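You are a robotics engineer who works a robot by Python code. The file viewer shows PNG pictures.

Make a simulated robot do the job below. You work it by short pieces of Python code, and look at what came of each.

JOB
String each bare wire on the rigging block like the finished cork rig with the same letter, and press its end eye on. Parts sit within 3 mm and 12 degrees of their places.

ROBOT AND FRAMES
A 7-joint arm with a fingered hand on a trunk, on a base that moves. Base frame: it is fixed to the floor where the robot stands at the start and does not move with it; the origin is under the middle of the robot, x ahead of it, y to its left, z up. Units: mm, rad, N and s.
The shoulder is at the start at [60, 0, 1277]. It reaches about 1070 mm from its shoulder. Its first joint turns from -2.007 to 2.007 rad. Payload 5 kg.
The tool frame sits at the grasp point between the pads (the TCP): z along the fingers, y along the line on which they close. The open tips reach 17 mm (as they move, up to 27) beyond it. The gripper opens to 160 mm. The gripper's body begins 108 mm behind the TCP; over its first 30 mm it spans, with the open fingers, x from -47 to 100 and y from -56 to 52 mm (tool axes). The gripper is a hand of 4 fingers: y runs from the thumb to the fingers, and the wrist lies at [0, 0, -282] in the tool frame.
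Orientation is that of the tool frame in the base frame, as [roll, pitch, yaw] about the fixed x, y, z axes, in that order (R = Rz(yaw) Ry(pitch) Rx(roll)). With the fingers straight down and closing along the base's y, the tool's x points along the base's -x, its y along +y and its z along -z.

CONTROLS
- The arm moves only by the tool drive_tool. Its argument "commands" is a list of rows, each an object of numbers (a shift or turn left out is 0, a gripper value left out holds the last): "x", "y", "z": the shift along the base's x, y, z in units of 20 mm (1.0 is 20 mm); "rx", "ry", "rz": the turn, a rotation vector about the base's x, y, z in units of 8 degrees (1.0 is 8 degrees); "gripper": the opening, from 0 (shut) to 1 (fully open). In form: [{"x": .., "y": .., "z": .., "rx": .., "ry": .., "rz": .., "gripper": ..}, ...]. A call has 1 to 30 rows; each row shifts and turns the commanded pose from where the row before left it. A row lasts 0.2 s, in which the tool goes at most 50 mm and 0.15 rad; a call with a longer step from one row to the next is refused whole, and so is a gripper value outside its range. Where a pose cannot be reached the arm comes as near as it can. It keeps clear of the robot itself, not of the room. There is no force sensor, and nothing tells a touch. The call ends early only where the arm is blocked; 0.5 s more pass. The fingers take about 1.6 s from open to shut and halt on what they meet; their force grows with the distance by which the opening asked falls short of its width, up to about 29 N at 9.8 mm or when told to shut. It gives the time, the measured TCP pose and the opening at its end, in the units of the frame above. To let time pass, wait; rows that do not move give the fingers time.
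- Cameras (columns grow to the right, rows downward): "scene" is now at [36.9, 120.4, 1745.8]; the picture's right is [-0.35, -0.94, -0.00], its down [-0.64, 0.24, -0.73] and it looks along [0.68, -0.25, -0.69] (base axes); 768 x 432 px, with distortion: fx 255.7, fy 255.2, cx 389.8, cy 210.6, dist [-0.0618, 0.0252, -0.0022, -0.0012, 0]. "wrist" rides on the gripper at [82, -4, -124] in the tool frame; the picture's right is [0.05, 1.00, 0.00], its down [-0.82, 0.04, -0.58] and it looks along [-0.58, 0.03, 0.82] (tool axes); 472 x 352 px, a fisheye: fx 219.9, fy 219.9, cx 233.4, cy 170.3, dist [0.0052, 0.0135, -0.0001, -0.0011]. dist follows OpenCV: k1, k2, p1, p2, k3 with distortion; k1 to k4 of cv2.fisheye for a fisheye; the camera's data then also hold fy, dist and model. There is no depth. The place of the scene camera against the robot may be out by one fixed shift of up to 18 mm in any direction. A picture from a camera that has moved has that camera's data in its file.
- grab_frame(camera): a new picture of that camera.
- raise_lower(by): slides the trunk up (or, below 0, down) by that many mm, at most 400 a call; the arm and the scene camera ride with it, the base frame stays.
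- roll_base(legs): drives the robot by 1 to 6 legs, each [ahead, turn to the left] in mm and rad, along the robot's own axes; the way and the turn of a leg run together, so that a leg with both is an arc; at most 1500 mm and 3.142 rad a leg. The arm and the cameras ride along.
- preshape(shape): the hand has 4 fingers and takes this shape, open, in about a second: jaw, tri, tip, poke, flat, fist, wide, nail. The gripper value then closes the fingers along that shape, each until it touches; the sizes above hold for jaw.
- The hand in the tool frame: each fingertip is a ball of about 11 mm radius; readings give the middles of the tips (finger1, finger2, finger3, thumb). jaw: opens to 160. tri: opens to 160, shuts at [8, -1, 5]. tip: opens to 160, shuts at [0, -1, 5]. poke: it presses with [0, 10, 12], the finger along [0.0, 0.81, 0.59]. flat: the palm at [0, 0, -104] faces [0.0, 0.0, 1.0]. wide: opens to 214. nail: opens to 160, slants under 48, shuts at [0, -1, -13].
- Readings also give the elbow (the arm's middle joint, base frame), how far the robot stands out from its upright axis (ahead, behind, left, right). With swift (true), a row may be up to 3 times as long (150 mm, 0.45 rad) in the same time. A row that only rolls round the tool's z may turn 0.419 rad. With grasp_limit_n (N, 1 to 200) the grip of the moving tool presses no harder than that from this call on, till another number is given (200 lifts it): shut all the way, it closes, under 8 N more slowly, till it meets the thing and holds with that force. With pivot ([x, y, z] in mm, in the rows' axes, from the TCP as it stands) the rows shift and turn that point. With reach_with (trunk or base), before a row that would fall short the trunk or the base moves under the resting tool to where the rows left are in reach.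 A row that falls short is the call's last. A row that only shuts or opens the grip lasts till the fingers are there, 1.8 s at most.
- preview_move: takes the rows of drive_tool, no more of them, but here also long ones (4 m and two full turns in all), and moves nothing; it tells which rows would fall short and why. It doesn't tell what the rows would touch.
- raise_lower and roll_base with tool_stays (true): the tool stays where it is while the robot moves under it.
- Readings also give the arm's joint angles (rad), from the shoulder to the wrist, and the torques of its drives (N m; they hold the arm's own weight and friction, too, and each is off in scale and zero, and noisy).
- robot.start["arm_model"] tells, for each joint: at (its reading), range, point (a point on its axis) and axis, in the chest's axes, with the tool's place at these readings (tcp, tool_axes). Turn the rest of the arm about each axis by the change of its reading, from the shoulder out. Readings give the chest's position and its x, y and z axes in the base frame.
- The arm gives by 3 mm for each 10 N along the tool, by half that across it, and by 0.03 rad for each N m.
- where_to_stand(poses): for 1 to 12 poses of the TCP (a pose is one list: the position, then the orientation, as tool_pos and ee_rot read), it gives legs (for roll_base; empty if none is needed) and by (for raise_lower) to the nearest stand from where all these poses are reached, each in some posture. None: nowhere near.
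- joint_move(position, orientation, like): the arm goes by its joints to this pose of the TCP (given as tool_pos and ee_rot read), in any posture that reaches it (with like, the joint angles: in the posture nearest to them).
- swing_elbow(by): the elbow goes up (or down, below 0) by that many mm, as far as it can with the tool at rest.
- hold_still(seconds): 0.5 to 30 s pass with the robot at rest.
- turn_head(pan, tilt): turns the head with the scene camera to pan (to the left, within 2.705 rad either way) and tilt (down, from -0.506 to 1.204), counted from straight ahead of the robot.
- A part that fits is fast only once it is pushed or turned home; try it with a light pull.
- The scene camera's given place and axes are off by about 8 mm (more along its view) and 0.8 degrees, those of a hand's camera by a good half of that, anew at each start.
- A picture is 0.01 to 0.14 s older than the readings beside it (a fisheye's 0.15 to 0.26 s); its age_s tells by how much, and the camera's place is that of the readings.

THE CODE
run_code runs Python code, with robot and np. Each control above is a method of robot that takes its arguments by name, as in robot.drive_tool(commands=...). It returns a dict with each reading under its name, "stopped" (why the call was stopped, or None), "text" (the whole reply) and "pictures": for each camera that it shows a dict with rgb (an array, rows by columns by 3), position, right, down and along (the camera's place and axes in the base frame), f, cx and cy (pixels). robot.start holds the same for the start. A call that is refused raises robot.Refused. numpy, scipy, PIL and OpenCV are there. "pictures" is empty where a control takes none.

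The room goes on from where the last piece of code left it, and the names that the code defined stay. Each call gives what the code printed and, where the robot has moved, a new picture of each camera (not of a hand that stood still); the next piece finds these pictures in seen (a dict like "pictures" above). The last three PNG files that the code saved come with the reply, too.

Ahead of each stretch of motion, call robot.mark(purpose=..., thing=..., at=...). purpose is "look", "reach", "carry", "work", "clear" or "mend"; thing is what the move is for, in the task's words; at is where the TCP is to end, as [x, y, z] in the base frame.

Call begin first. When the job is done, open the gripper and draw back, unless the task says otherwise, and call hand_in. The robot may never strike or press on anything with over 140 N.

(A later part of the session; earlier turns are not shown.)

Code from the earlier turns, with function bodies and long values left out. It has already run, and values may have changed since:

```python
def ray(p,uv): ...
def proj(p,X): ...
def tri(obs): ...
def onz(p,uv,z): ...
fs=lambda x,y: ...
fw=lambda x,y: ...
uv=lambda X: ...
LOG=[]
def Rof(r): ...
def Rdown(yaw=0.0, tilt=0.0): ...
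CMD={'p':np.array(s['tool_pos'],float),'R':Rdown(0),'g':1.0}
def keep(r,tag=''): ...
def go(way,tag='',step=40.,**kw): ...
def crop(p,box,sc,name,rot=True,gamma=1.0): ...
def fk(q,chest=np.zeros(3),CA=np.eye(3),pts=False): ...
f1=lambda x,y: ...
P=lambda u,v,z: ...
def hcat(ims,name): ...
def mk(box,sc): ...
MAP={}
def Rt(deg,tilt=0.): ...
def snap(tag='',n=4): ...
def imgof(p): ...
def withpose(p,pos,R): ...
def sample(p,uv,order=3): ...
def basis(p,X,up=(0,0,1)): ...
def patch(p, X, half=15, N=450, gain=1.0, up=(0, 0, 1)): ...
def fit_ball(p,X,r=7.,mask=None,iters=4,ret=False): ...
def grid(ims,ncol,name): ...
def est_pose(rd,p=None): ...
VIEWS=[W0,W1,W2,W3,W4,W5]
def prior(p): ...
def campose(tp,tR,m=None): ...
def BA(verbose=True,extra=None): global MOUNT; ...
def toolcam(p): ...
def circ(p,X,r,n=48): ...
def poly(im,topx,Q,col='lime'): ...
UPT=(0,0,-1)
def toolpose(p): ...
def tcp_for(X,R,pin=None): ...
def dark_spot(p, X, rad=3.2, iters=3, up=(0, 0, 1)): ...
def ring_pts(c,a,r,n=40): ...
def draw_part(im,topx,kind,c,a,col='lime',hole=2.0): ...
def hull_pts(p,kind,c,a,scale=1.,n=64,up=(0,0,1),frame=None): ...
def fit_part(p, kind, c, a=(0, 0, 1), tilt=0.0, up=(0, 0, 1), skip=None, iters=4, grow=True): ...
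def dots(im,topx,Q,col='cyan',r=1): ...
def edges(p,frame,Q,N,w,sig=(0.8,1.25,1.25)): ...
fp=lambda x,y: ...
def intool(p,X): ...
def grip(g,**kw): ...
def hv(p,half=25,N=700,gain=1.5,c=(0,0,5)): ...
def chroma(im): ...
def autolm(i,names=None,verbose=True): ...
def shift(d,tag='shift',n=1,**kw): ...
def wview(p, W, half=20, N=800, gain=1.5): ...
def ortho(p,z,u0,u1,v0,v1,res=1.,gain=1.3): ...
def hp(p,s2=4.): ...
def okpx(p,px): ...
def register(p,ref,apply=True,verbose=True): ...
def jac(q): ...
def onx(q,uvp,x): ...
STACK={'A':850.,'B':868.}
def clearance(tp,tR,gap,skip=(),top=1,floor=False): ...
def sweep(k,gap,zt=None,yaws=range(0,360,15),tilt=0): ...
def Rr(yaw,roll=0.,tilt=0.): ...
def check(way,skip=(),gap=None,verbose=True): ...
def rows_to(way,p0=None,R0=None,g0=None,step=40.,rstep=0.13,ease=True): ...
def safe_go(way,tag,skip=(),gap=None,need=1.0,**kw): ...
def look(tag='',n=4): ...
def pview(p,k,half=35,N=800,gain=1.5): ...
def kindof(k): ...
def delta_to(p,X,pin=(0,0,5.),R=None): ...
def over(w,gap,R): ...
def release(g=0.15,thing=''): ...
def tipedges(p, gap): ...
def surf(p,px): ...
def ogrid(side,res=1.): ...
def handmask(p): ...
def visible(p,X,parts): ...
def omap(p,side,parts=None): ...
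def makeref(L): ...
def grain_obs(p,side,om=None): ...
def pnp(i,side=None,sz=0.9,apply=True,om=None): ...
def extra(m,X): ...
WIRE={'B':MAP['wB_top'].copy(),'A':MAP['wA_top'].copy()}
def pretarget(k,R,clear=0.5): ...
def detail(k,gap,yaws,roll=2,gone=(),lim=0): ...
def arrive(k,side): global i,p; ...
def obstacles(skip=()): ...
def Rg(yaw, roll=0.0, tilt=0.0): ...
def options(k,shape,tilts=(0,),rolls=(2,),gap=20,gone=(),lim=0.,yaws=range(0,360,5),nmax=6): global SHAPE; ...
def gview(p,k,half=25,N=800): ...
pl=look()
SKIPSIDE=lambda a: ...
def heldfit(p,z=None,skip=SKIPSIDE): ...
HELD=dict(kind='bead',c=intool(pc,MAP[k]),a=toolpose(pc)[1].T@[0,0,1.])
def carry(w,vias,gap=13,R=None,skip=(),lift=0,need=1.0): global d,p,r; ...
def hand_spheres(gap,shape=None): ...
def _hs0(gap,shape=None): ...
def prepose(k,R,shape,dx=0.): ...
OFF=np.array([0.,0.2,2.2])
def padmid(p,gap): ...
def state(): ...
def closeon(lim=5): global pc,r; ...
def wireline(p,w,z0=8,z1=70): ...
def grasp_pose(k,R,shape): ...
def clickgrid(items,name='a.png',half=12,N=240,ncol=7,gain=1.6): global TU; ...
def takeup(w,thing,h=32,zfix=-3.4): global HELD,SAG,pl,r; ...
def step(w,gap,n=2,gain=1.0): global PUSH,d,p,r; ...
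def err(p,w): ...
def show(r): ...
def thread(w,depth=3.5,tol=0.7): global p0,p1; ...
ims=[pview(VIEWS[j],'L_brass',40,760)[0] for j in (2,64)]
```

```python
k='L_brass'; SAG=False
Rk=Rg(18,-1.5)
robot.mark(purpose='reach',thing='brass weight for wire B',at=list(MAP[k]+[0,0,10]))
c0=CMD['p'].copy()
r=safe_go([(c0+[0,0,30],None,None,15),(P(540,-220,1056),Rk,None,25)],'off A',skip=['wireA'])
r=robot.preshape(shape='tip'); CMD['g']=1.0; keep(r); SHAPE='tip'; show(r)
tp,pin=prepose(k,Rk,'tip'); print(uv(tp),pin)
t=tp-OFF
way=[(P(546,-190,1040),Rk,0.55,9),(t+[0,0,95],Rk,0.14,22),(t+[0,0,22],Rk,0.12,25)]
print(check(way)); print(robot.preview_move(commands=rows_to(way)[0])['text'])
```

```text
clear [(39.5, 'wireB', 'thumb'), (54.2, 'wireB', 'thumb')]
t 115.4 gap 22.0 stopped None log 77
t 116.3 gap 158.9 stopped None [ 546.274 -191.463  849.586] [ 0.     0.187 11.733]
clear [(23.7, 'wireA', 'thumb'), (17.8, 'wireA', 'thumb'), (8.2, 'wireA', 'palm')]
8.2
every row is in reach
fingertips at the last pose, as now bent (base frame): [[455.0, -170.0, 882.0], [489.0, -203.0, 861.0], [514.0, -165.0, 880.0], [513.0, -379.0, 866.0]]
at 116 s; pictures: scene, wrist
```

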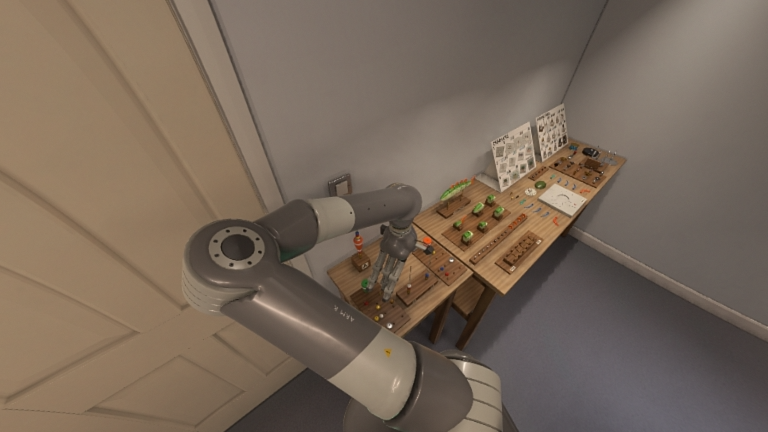

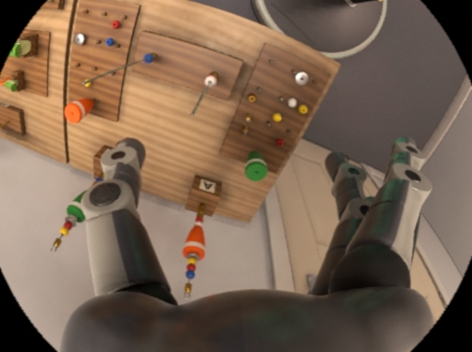

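```python
r=safe_go(way,'pre L_brass'); p=arrive(k,'L'); state()
o=fit_part(p,'brass',MAP[k]); X=onz(p,o['uv'],MAP[k][2]); print(uv(X),o['g'],o['q'],o['n'])
grid([pview(p,k,40,700)[0],gview(p,k,40,700)[0]],2,'a.png'); padmid(p,r['finger_gap'])
```

```text
clear [(23.7, 'wireA', 'thumb'), (17.8, 'wireA', 'thumb'), (8.2, 'wireA', 'palm')]
t 119.3 gap 20.8 stopped None log 79
view 70 meas-cmd [ 0.8  2.8 -0.2] [-1.8 -0.2 -1.7]
70 pnp n 2 25 true-cmd [0.81 0.95 1.42] sdz 0.28 rms 0.35 0.21
tcp [ 501.  -290.5  870.8] tq [-25.85, -10.42, -0.81, 0.44] tips [0.5, 15.4, 5.4] [1.3, -23.6, 2.8]
[ 546.412 -192.842  837.852] 0.19098452551534068 0.13326064808859006 62
centre px [348. 469.]
pads [ 6.21 -7.99] mid -0.89
at 119 s; pictures: scene, wrist, a.png
```

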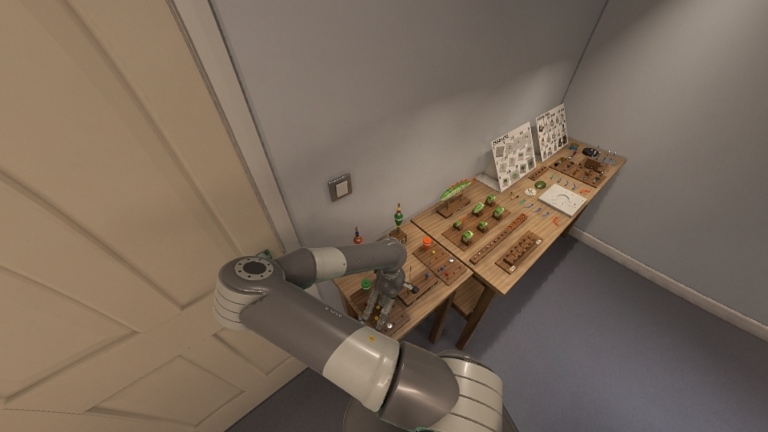

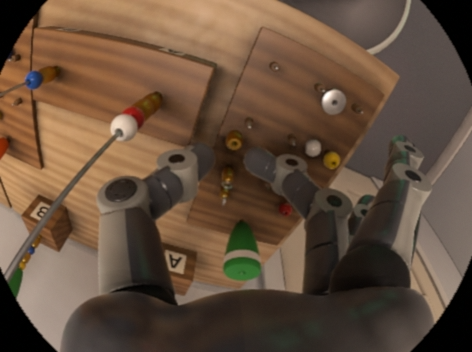

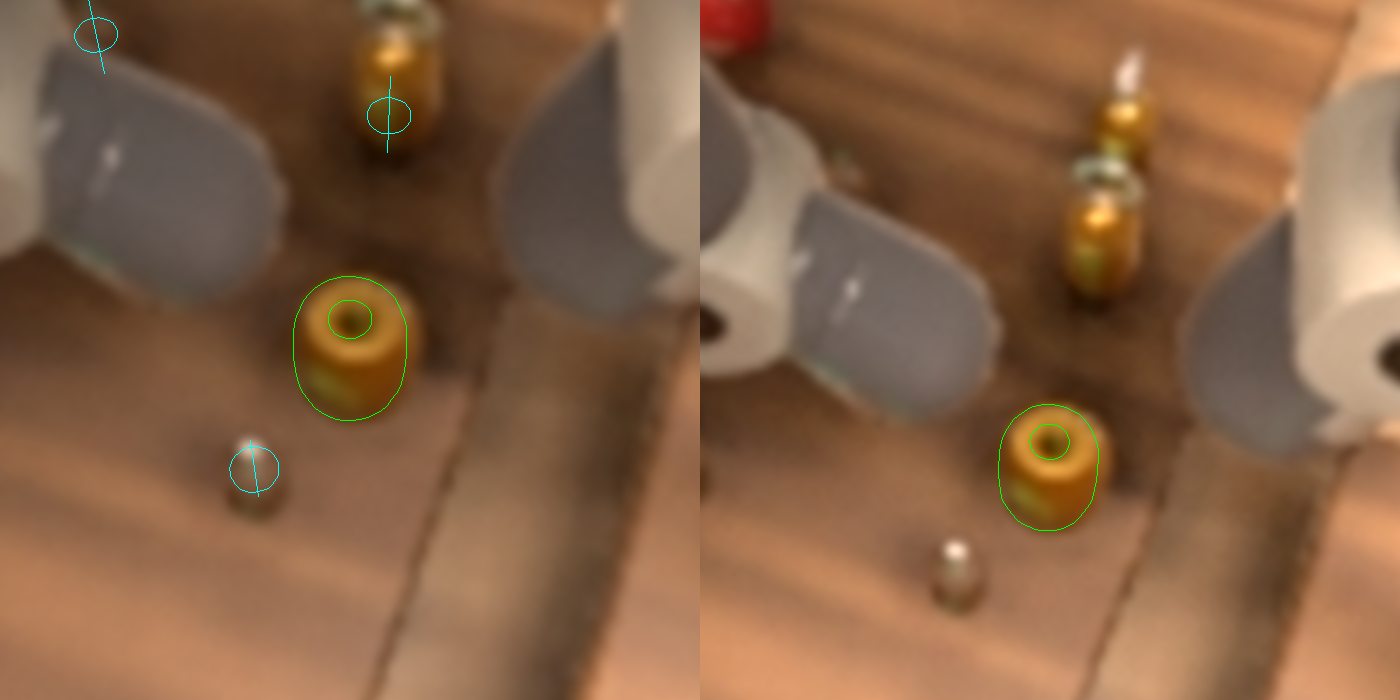

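```python
MAP[k]=X
g=robot.grab_frame(camera='wrist'); print({a:g[a] for a in g if a not in('pictures','text')})
p=look(); pnp(len(VIEWS)-1,'L')
q,im,topx,touv=hv(p,25,800,1.8)
for y in range(-20,21,5): poly(im,topx,[[-12,y,5],[12,y,5]],'yellow' if y else 'red')
im.save('a.png')
```

```text
{'stopped': None, 'taken': ''}
view 71 meas-cmd [ 0.8  2.8 -0.2] [-1.8 -0.2 -1.7]
71 pnp n 0 24 true-cmd [0.89 1.4  1.44] sdz 0.28 rms None 0.21
at 119 s; pictures: a.png
```

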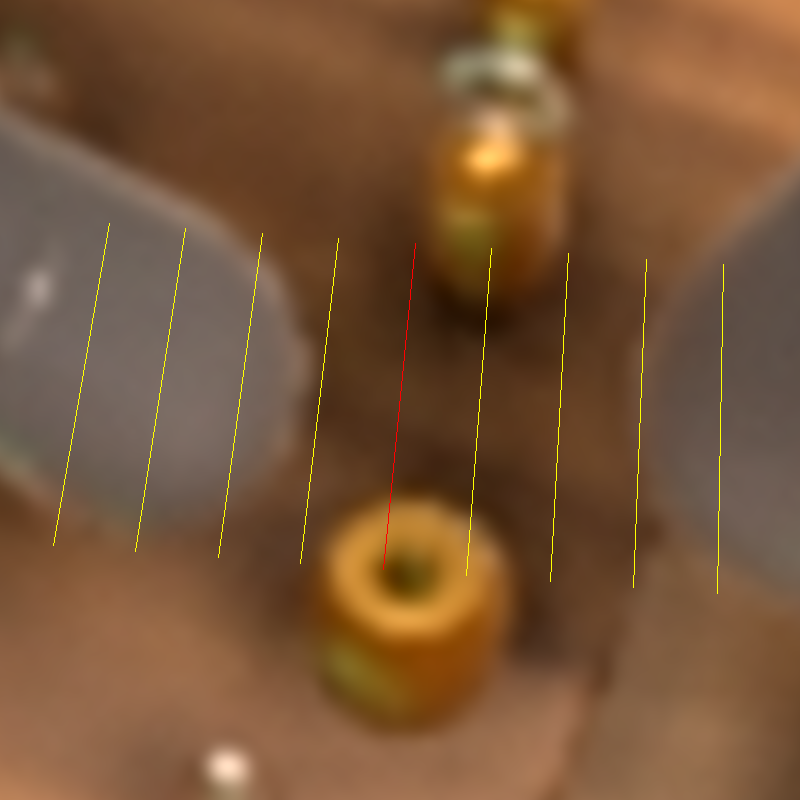

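```python
d=delta_to(p,MAP[k],[0,-3.5,11.7])
r=go([(CMD['p']+d+[0,0,11],None,0.10,6)],'down'); p=arrive(k,'L'); state()
o=fit_part(p,'brass',MAP[k]); X=onz(p,o['uv'],MAP[k][2]); print(uv(X),o['g'],o['q'],o['n'], intool(p,X))
def padview(p,half=25,N=800,z=5):
    q,im,topx,touv=hv(p,half,N,1.8,c=(0,0,z))
    for y in range(-20,21,5): poly(im,topx,[[-12,y,z],[12,y,z]],'yellow' if y else 'red')
    return im
padview(p).save('a.png')
```

```text
part in tool [ 1.37 -1.5  33.02] move [ -1.52   1.22 -21.37]
t 120.2 gap 17.9 stopped None log 80
view 72 meas-cmd [-0.3  2.5 -0.6] [-1.8  0.9 -3.2]
72 pnp n 3 22 true-cmd [0.17 0.72 2.07] sdz 0.28 rms 0.54 0.4
tcp [ 498.9 -289.5  861.1] tq [-26.21, -10.31, -0.67, 0.38] tips [-0.6, 15.8, 5.1] [0.4, -20.9, 3.3]
[ 546.239 -192.961  837.852] 0.2402014390250287 0.21429190976849777 62 [-0.602 -2.637 23.313]
at 120 s; pictures: scene, wrist, a.png
```

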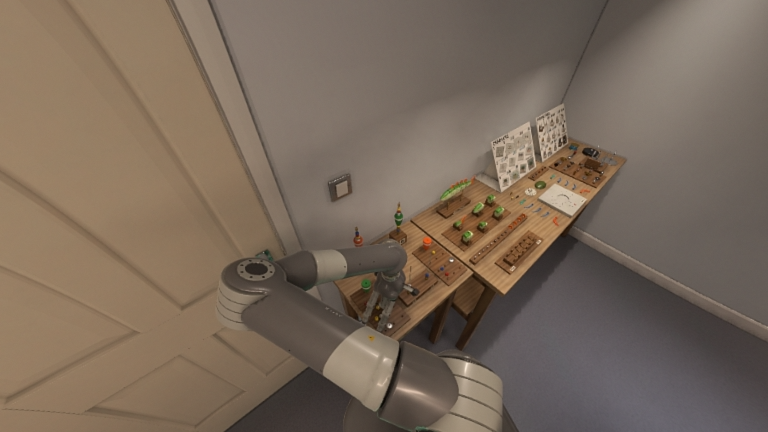

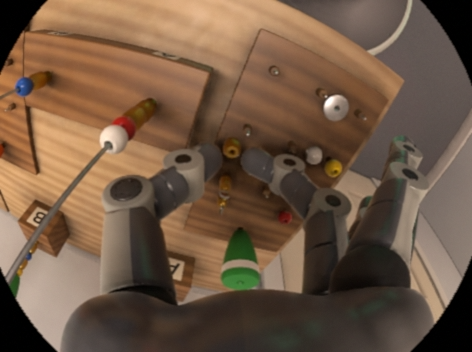

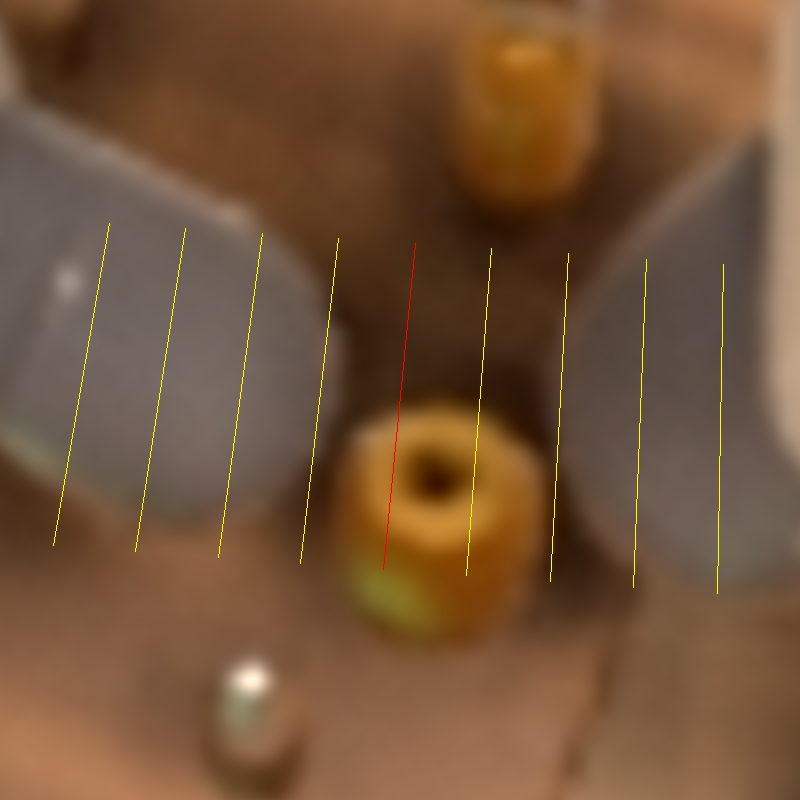

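```python
r=grip(0.12); p=arrive(k,'L'); state(); print(intool(p,MAP[k])); padview(p).save('a.png')
```

```text
t 120.8 gap 20.1 stopped None [-0.3, 19.1, 6.0] [-0.3, -21.4, 4.7]
view 73 meas-cmd [ 0.2  2.8 -0.3] [-1.1 -0.1 -2.8]
73 pnp n 1 22 true-cmd [0.05 1.29 2.35] sdz 0.28 rms 0.13 0.28
tcp [ 498.8 -288.9  861.4] tq [-25.87, -9.59, -1.02, 0.32] tips [-0.3, 19.1, 6.0] [-0.3, -21.4, 4.7]
[-0.812 -3.178 23.612]
at 121 s; pictures: scene, wrist, a.png
```

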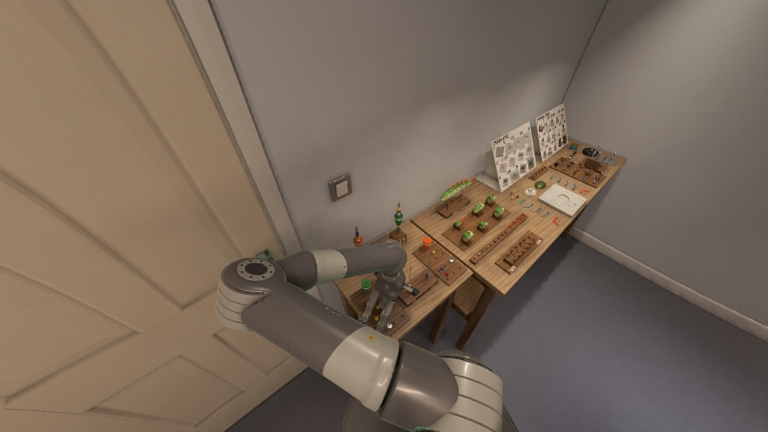

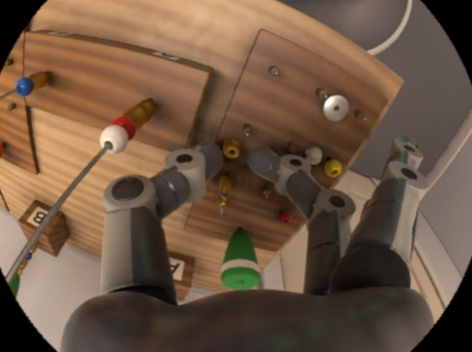

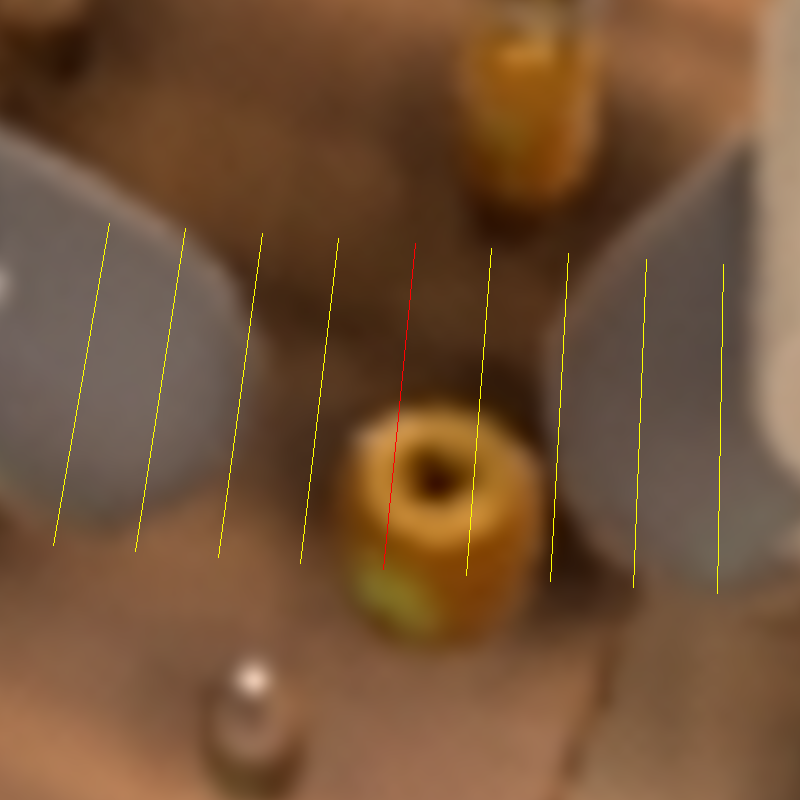

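```python
o=fit_part(p,'brass',MAP[k]); X=onz(p,o['uv'],MAP[k][2]); print(uv(X)); MAP[k]=X
d=delta_to(p,MAP[k],[0,-0.3,10.6])
r=go([(CMD['p']+[d[0],d[1],-3],None,None,6),(CMD['p']+d,None,None,5.5)],'down'); p=arrive(k,'L'); state(); print(intool(p,MAP[k]))
grid([padview(p,25,700),gview(p,k,25,700)[0]],2,'a.png')
```

```text
[ 546.159 -192.267  837.852]
part in tool [-0.75 -2.55 23.6 ] move [  1.11  -2.49 -12.93]
t 121.9 gap 20.2 stopped None log 82
view 74 meas-cmd [1.7 2.7 0.9] [-2.6 -0.9 -1.9]
74 pnp n 3 23 true-cmd [1.07 0.66 3.51] sdz 0.26 rms 0.38 0.21
tcp [ 500.9 -292.1  849.6] tq [-24.96, -10.05, -0.8, 0.33] tips [-0.3, 19.1, 6.0] [-0.3, -22.3, 4.2]
[ 0.931  0.513 11.732]
centre px [342. 408.]
at 122 s; pictures: scene, wrist, a.png
```

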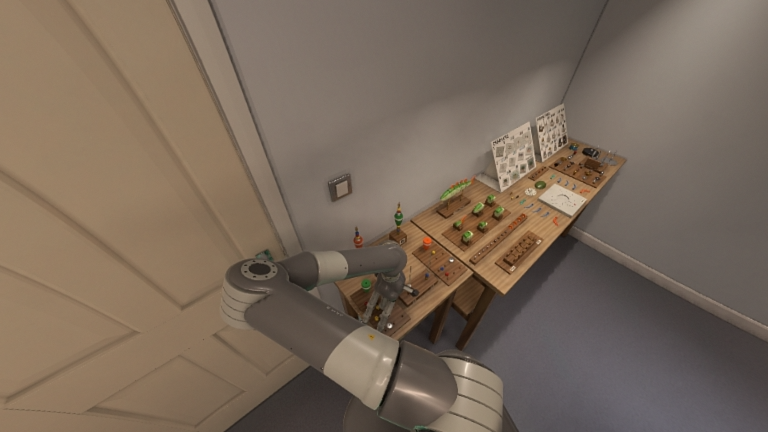

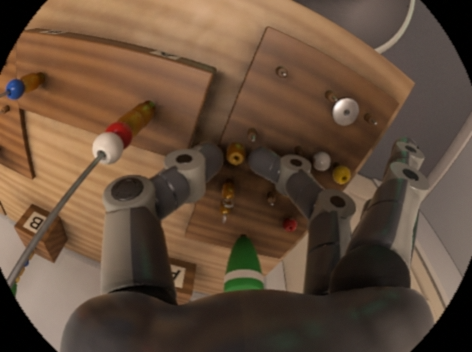

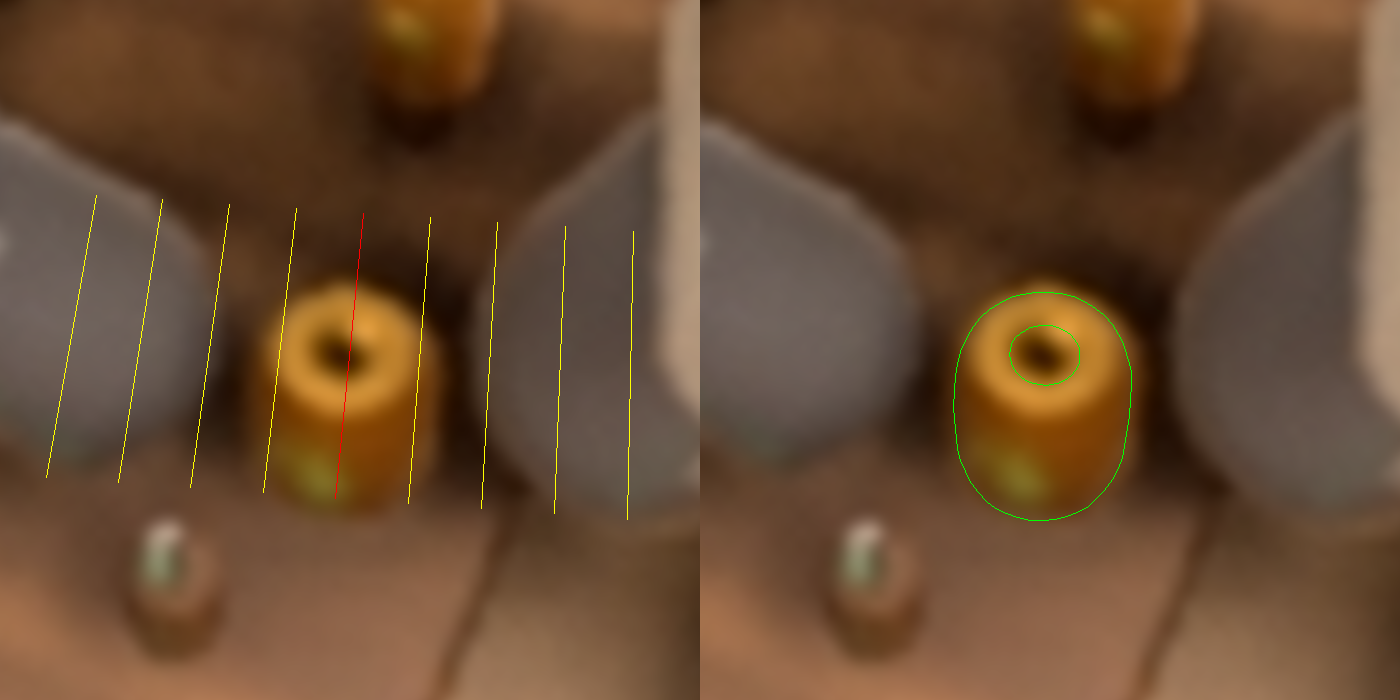

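```python
r=go([(CMD['p']+CMD['R']@[0.4,0.4,0]+[0,0,-2.2],None,None,5),(CMD['p']+CMD['R']@[0.4,0.4,0]+[0,0,-2.2],None,0.0,5)],'grip',grasp_limit_n=7)
pc=look(); pnp(len(VIEWS)-1,'L',sz=2); p=pc; state(); print(intool(p,MAP[k]))
grid([padview(p,25,700),gview(p,k,25,700)[0]],2,'a.png')
```

```text
t 123.4 gap 11.9 stopped None log 83
view 75 meas-cmd [0.6 2.5 2.3] [ 2.3 -0.  -3.2]
75 pnp n 0 21 true-cmd [0.19 1.38 4.34] sdz 0.28 rms None 0.21
tcp [ 499.6 -291.   848.2] tq [-23.58, -9.47, -0.21, 0.43] tips [0.8, 16.2, 4.7] [0.4, -15.8, 4.0]
[-0.26  -0.817 10.388]
centre px [361. 386.]
at 123 s; pictures: scene, wrist, a.png
```

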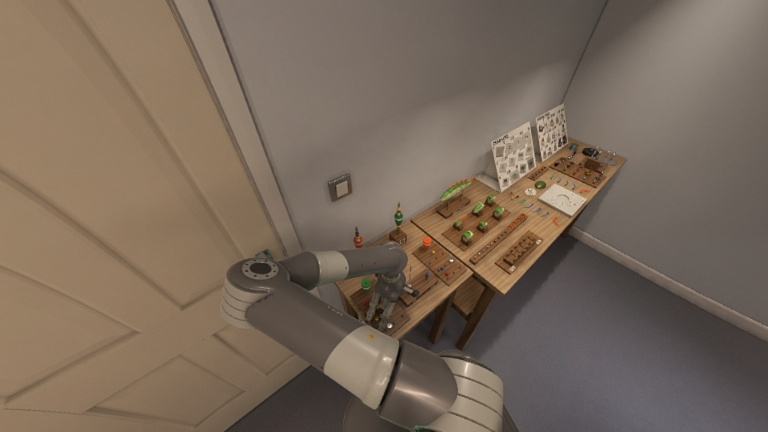

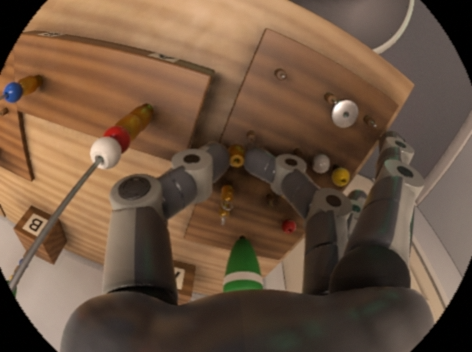

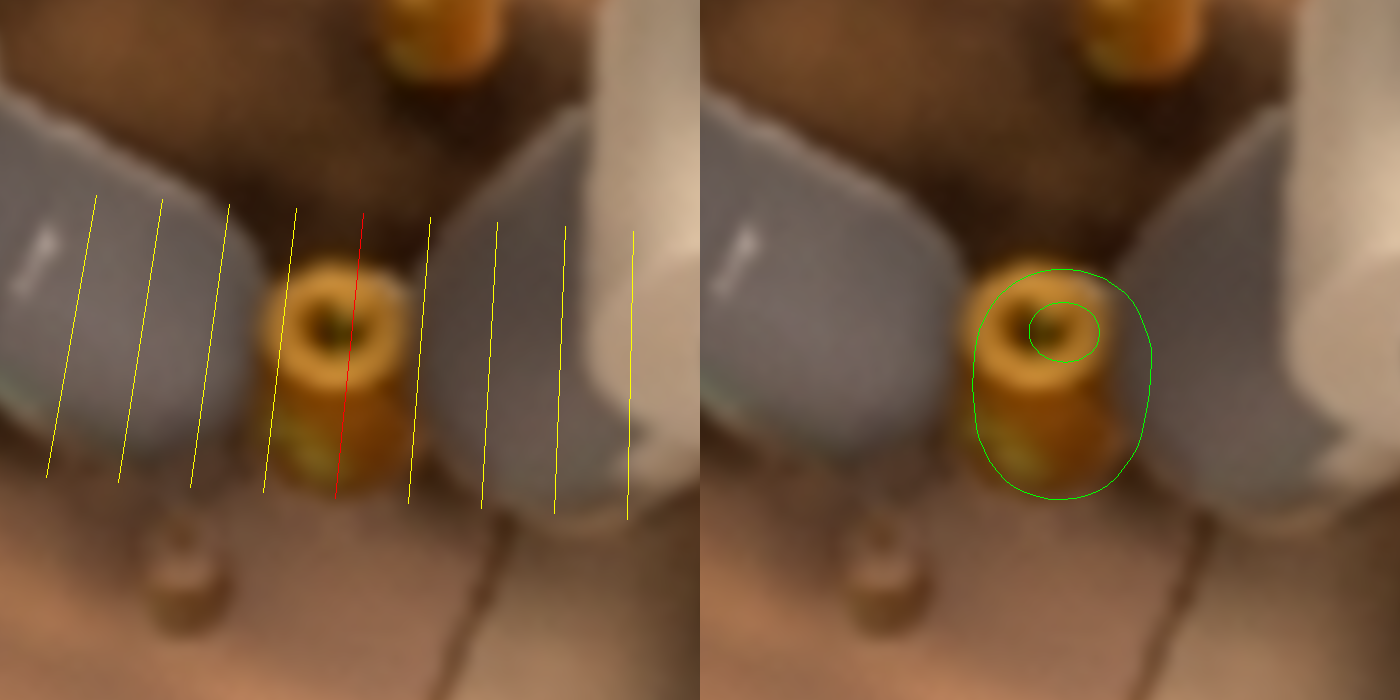

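```python
takeup('B','brass weight for wire B',zfix=None)
q=toolcam(pl); o=fit_part(q,'brass',HELD['c']+[0,1.5,0],HELD['a'],tilt=0.15,up=UPT,skip=SKIPSIDE); print(o['c'],o['a'],o['g'],o['q'],o['n'],onz(q,o['uv'],10.4))
def heldview(p,half=18,N=700):
    q,im,topx,touv=hv(p,half,N,1.8,c=HELD['c']); draw_part(im,topx,HELD['kind'],HELD['c'],HELD['a'],hole=2.5); return im,topx,touv
im,topx,touv=heldview(pl); im.save('a.png'); print(r['fingertips'])
```

```text
{'kind': 'brass', 'c': array([-0.26 , -0.817, 10.388]), 'a': array([-0.001, -0.024, -1.   ])}
t 124.6 gap 10.5 stopped None log 84
view 76 meas-cmd [0.4 2.1 0.3] [-2.4  0.5 -1. ]
[ 0.067  0.814 10.577] [ 0.046  0.02  -0.999] 0.23055946192167884 0.18516259137626098 34 [ 0.172  0.804 10.4  ]
[[29.7, 94.9, 5.2], [0.2, 15.6, 6.7], [-30.5, 101.8, 1.9], [0.4, -15.8, 4.0]]
at 125 s; pictures: scene, wrist, a.png
```

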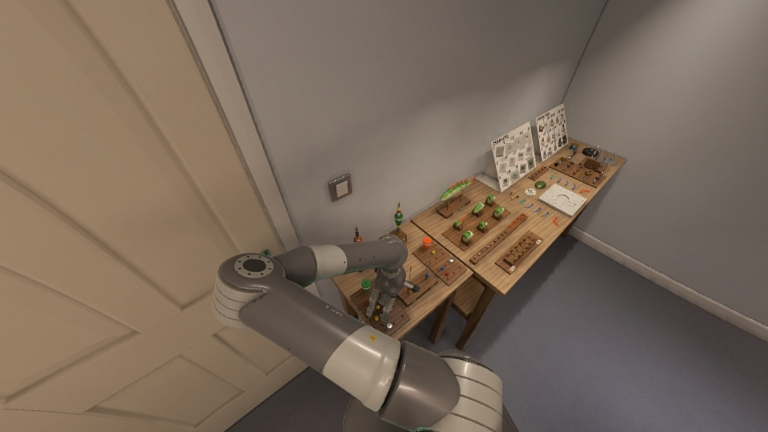

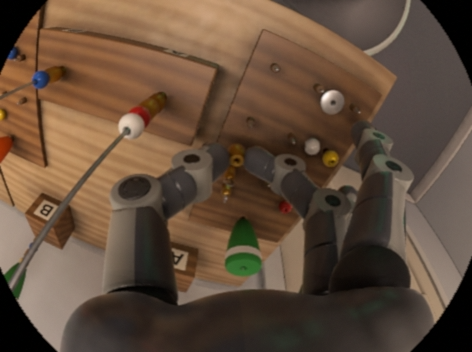

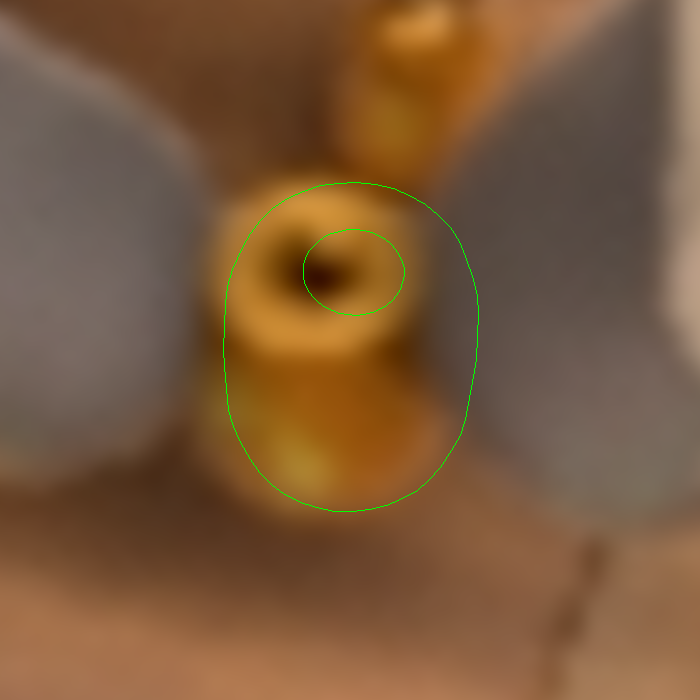

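```python
HELD['c']=np.array([-0.1,0.85,10.4]); a=np.array([-0.02,0.01,-1]); HELD['a']=a/np.linalg.norm(a)
RB=Rg(45,0.5)
carry('B',[(P(552,-196,985),Rg(22,-1),0,38),(P(556,-222,1060),Rg(28,0),0,40),(P(548,-290,1078),Rg(38,0),0,38)],R=RB)
grid([wview(p,WIRE['B'],22,700)[0],heldview(p)[0]],2,'a.png')
```

```text
clear [(6.1, 'wireA', 'palm'), (27.2, 'wireA', 'thumb'), (29.7, 'wireA', 'finger'), (28.5, 'wireB', 'finger'), (17.5, 'wireB', 'finger')]
t 127.4 gap 8.9 stopped None log 85
view 77 meas-cmd [0.6 0.1 0.7] [ 0.8  4.  -3.5]
reg n 8972 corr 0.99 true-cmd [ 0.26  -0.704  1.118] [ 0.003  0.002 -0.005]
wire-bore [ -0.22   0.84 -11.92] tool [-0.29  0.67 11.93]
gap 11.92 goal px [349. 437.]
at 127 s; pictures: scene, wrist, a.png
```

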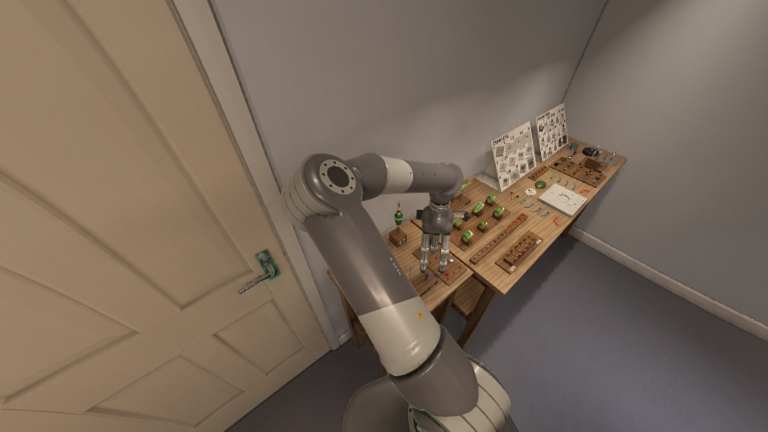

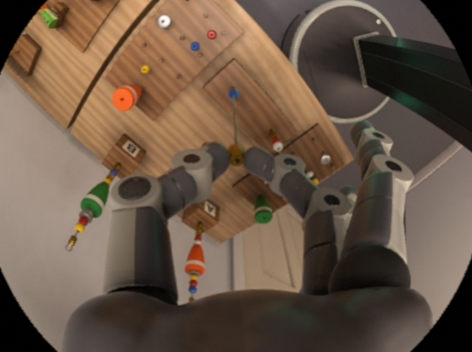

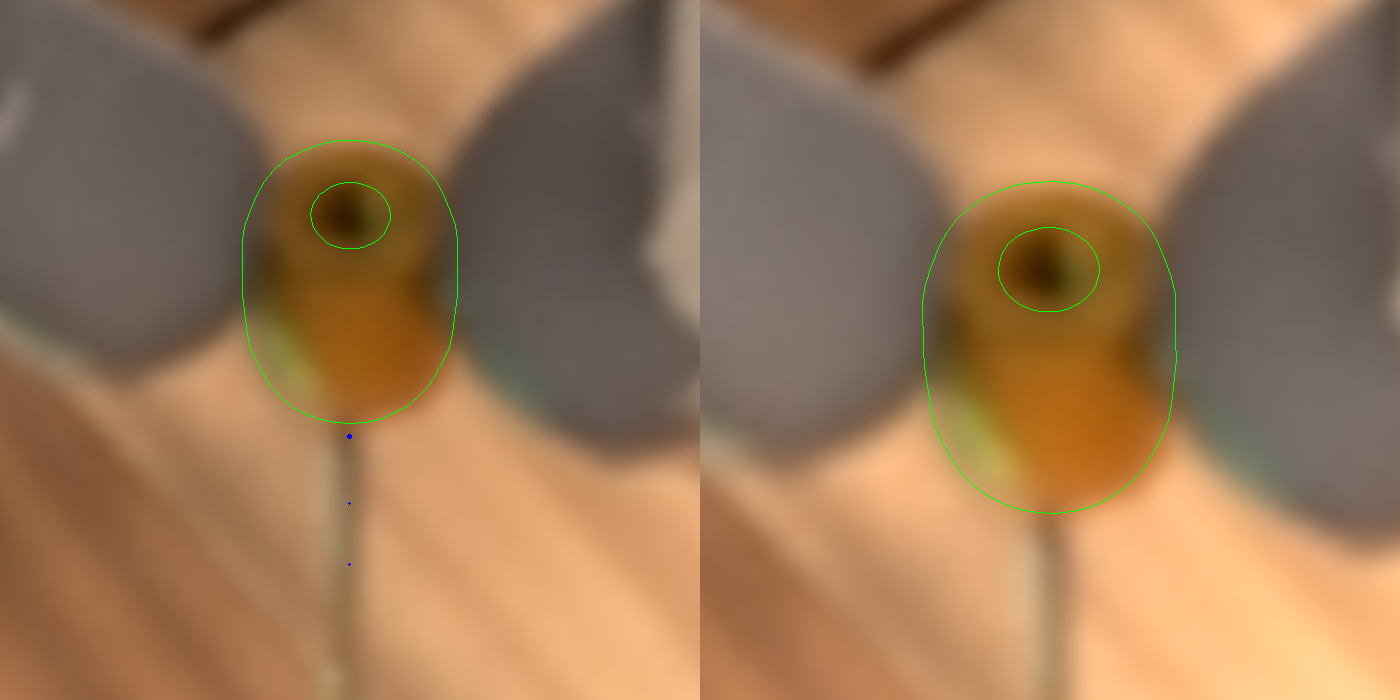

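```python
HELD['c']=HELD['c']+[0.1,-0.1,0]; d=err(p,'B'); thread('B')
```

```text
wire-bore [ -0.2    0.98 -11.92] tool [-0.39  0.77 11.93]
t 128.1 gap 8.9 stopped None log 86
view 78 meas-cmd [-0.3  0.6  0.5] [ 0.4  5.2 -4.2]
wire-bore [-0.36 -0.48 -4.68] tool [ 0.56 -0.25  4.68]
push change -1.3 N
t 128.6 gap 8.9 stopped None log 87
view 79 meas-cmd [ 0.1  0.7 -0.3] [-0.1  4.3 -4.8]
wire-bore [ 0.41 -0.32 -1.29] tool [-0.16 -0.51  1.28]
push change 1.2 N
t 129.6 gap 8.9 stopped None log 88
view 80 meas-cmd [-0.1  1.4 -0.7] [ 1.   3.2 -3.4]
wire-bore [ 0.08 -0.49  4.79] tool [ 0.22 -0.39 -4.79]
push change 0.6 N
gap 1.29 goal px [220. 227.]
gap -4.79 goal px [220. 185.]
at 130 s; pictures: scene, wrist, a.png
```

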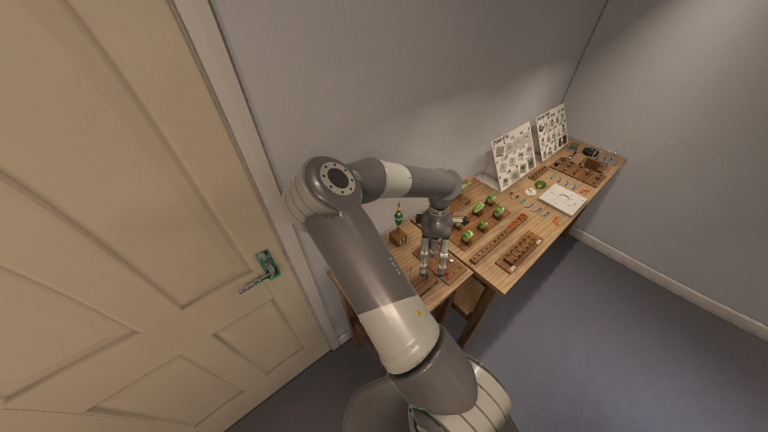

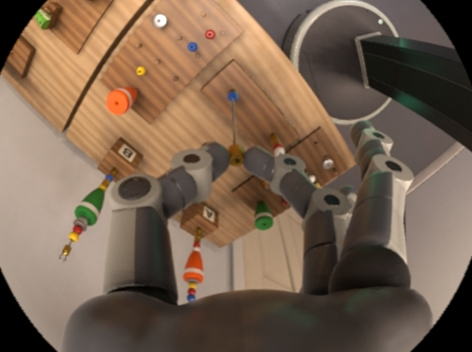

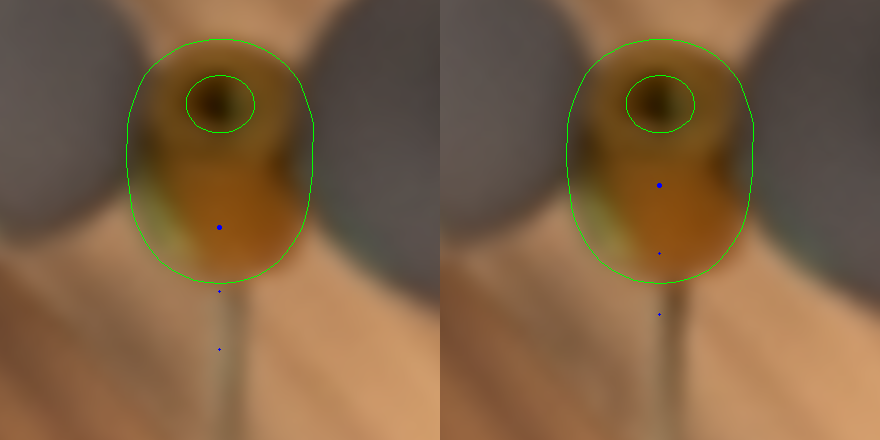

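```python
p=step('B',-22,n=3); wview(p,WIRE['B'],18,600)[0].save('a.png')
```

```text
t 130.5 gap 8.9 stopped None log 89
view 81 meas-cmd [0.4 1.2 0.2] [ 0.2  4.4 -2.9]
wire-bore [-0.11 -0.48 20.2 ] tool [  0.41  -0.12 -20.2 ]
push change -4.0 N
gap -20.2 goal px [300. 113.]
at 131 s; pictures: scene, wrist, a.png
```

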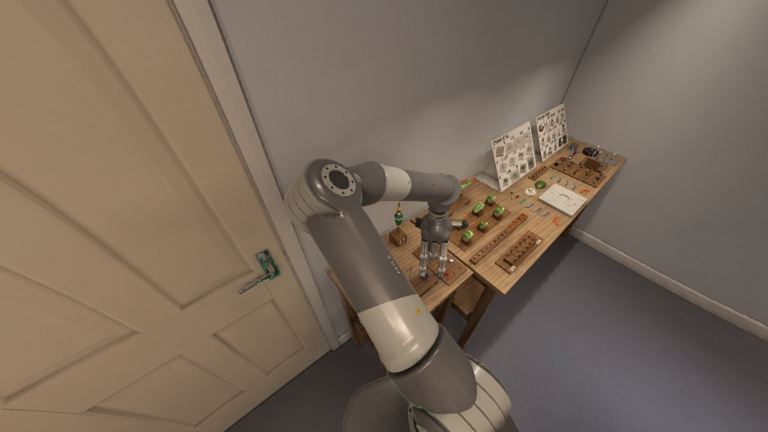

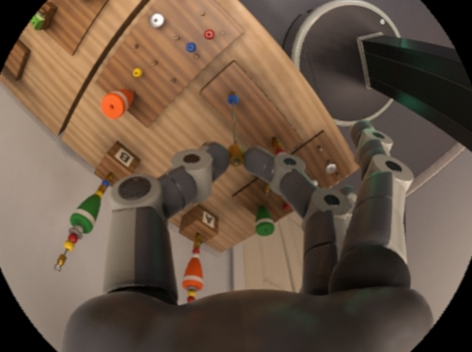

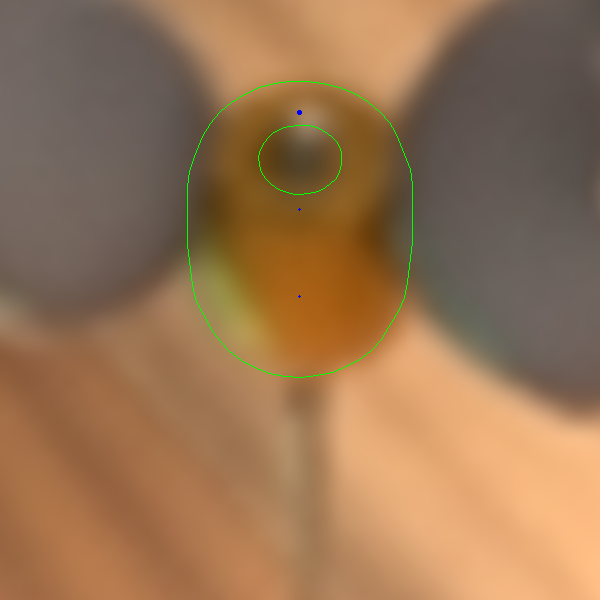

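```python
release(0.14,'brass weight on wire B'); STACK['B']=893
k='L_yel_peg'
for SAG in (False,True):
    print(options(k,'tip',tilts=(0,),rolls=(0,2),gap=21,yaws=range(-20,130,5),nmax=10,lim=-3))
SAG=False
```

```text
t 132.0 gap 20.9 stopped None [-0.3, 20.4, 7.0] [-0.1, -22.6, 3.7]
[(3.1, 110, 0, 2, 'L10/finger'), (3.1, 105, 0, 2, 'L10/finger'), (3.1, 100, 0, 2, 'L10/finger'), (3.1, 95, 0, 2, 'L10/finger'), (3.1, 90, 0, 2, 'L10/finger'), (3.1, 85, 0, 2, 'L10/finger'), (3.1, 80, 0, 2, 'L10/finger'), (3.1, 75, 0, 2, 'L10/finger'), (3.1, 70, 0, 2, 'L10/finger'), (3.1, 65, 0, 2, 'L10/finger')]
[(3.1, 110, 0, 2, 'L10/finger'), (3.1, 105, 0, 2, 'L10/finger'), (3.1, 100, 0, 2, 'L10/finger'), (3.1, 95, 0, 2, 'L10/finger'), (3.1, 90, 0, 2, 'L10/finger'), (3.1, 85, 0, 2, 'L10/finger'), (3.1, 80, 0, 2, 'L10/finger'), (3.1, 75, 0, 2, 'L10/finger'), (3.1, 70, 0, 2, 'L10/finger'), (3.1, 65, 0, 2, 'L10/finger')]
at 132 s; pictures: scene, wrist
```

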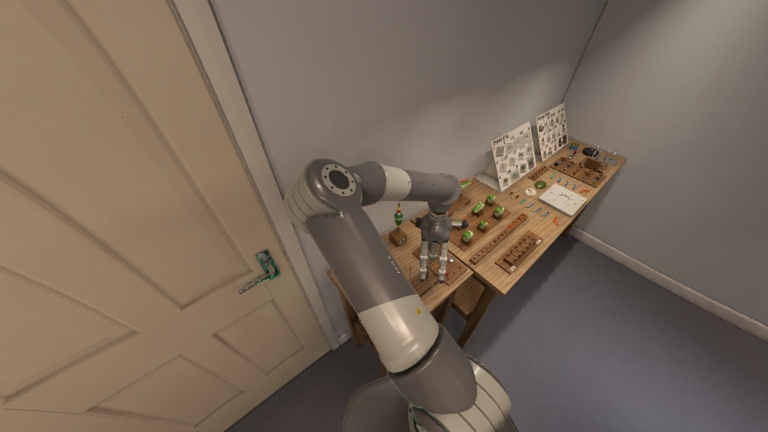

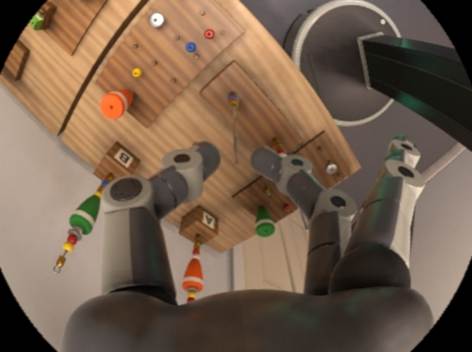

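```python
for y in (40,45,55,65,75,85):
    R=Rg(y,2); tp=grasp_pose(k,R,'tip'); print(y,uv(tp).round(1),clearance(tp,R,21,skip=[k,'L10'],top=3))
Rk=Rg(65,2); tp,pin=prepose(k,Rk,'tip'); print(pin); t=tp-OFF
c0=CMD['p'].copy()
way=[(c0+[0,0,26],None,None,13),(P(540,-290,1066),Rg(48,1),None,38),(P(535,-190,1058),Rg(57,2),None,45),(P(528,-120,980),Rk,None,45),(t+[0,0,45],Rk,None,42),(t+[0,0,20],Rk,None,13)]
print(check(way,skip=['wireB'])); print(robot.preview_move(commands=rows_to(way)[0])['text'])
```

```text
40 [ 527.4 -106.   850.1] [(-0.9, 'L_white_side', 'thumb'), (4.9, 'L_yel_side', 'thumb'), (11.8, 'L11', 'thumb')]
45 [ 527.4 -105.9  850.1] [(0.6, 'L_white_side', 'thumb'), (4.6, 'L_yel_side', 'thumb'), (13.6, 'L11', 'thumb')]
55 [ 527.4 -105.9  850.1] [(3.6, 'L_white_side', 'thumb'), (5.1, 'L_yel_side', 'thumb'), (17.5, 'L11', 'thumb')]
65 [ 527.5 -105.9  850.1] [(6.6, 'L_white_side', 'thumb'), (6.9, 'L_yel_side', 'thumb'), (14.7, 'L20', 'thumb')]
75 [ 527.5 -105.9  850.1] [(9.5, 'L_white_side', 'thumb'), (9.6, 'L_yel_side', 'thumb'), (11.9, 'L20', 'thumb')]
85 [ 527.5 -105.8  850.1] [(10.4, 'L20', 'thumb'), (11.0, 'L00', 'finger'), (11.7, 'L20', 'thumb')]
[-0.    -0.065  6.475]
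clear [(43.4, 'wireA', 'spare'), (25.4, 'wireA', 'finger'), (21.9, 'wireA', 'finger'), (54.8, 'wireA', 'thumb'), (33.1, 'L_yel_peg', 'thumb'), (13.0, 'L_yel_peg', 'thumb')]
13.0
every row is in reach
fingertips at the last pose, as now bent (base frame): [[381.0, -157.0, 886.0], [481.0, -191.0, 862.0], [416.0, -108.0, 886.0], [517.0, -216.0, 864.0]]
at 132 s; pictures: scene, wrist
```

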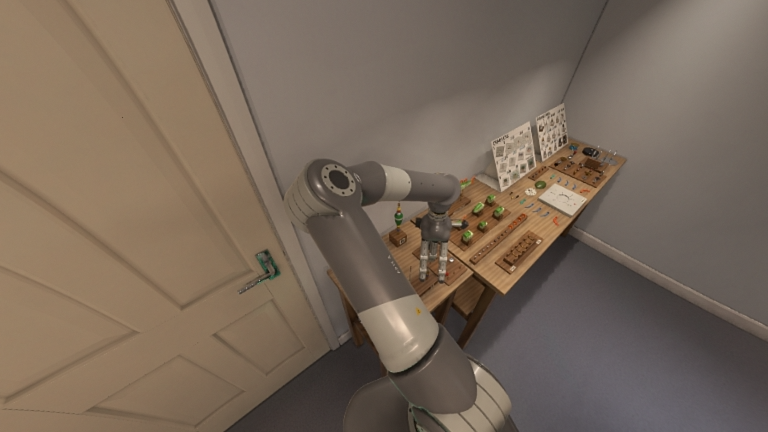

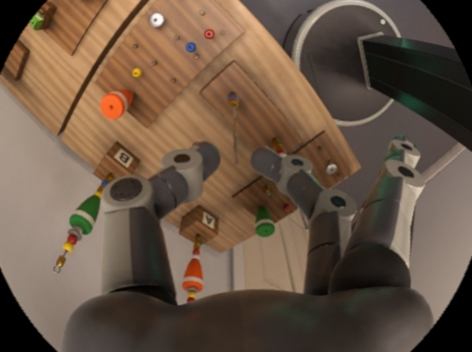

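```python
robot.mark(purpose='reach',thing='yellow bead for wire B',at=list(tp))
r=safe_go(way,'pre L_yel_peg',skip=['wireB']); p=arrive(k,'L'); state(); print(uv(r['elbow']), intool(p,MAP[k]))
grid([pview(p,k,45,700)[0],padview(p,25,700)],2,'a.png')
```

```text
clear [(43.4, 'wireA', 'spare'), (25.4, 'wireA', 'finger'), (21.9, 'wireA', 'finger'), (54.8, 'wireA', 'thumb'), (33.1, 'L_yel_peg', 'thumb'), (13.0, 'L_yel_peg', 'thumb')]
t 135.5 gap 21.0 stopped None log 91
view 82 meas-cmd [-0.4  0.2  0.6] [-1.3  0.4 -2.8]
82 pnp n 3 30 true-cmd [ 0.6  -1.07  1.97] sdz 0.28 rms 0.2 0.25
fit [ 527.  -106.   843.6] shift [-0.3 -0.1  0. ] g 0.51 q 0.14 n 64
tcp [ 498.5 -204.9  869.9] tq [-25.7, -8.29, -1.47, 0.39] tips [-0.3, 20.4, 7.0] [0.3, -24.2, 3.4]
[ 474.65   163.047 1427.   ] [-0.469  0.688 26.284]
at 136 s; pictures: scene, wrist, a.png
```

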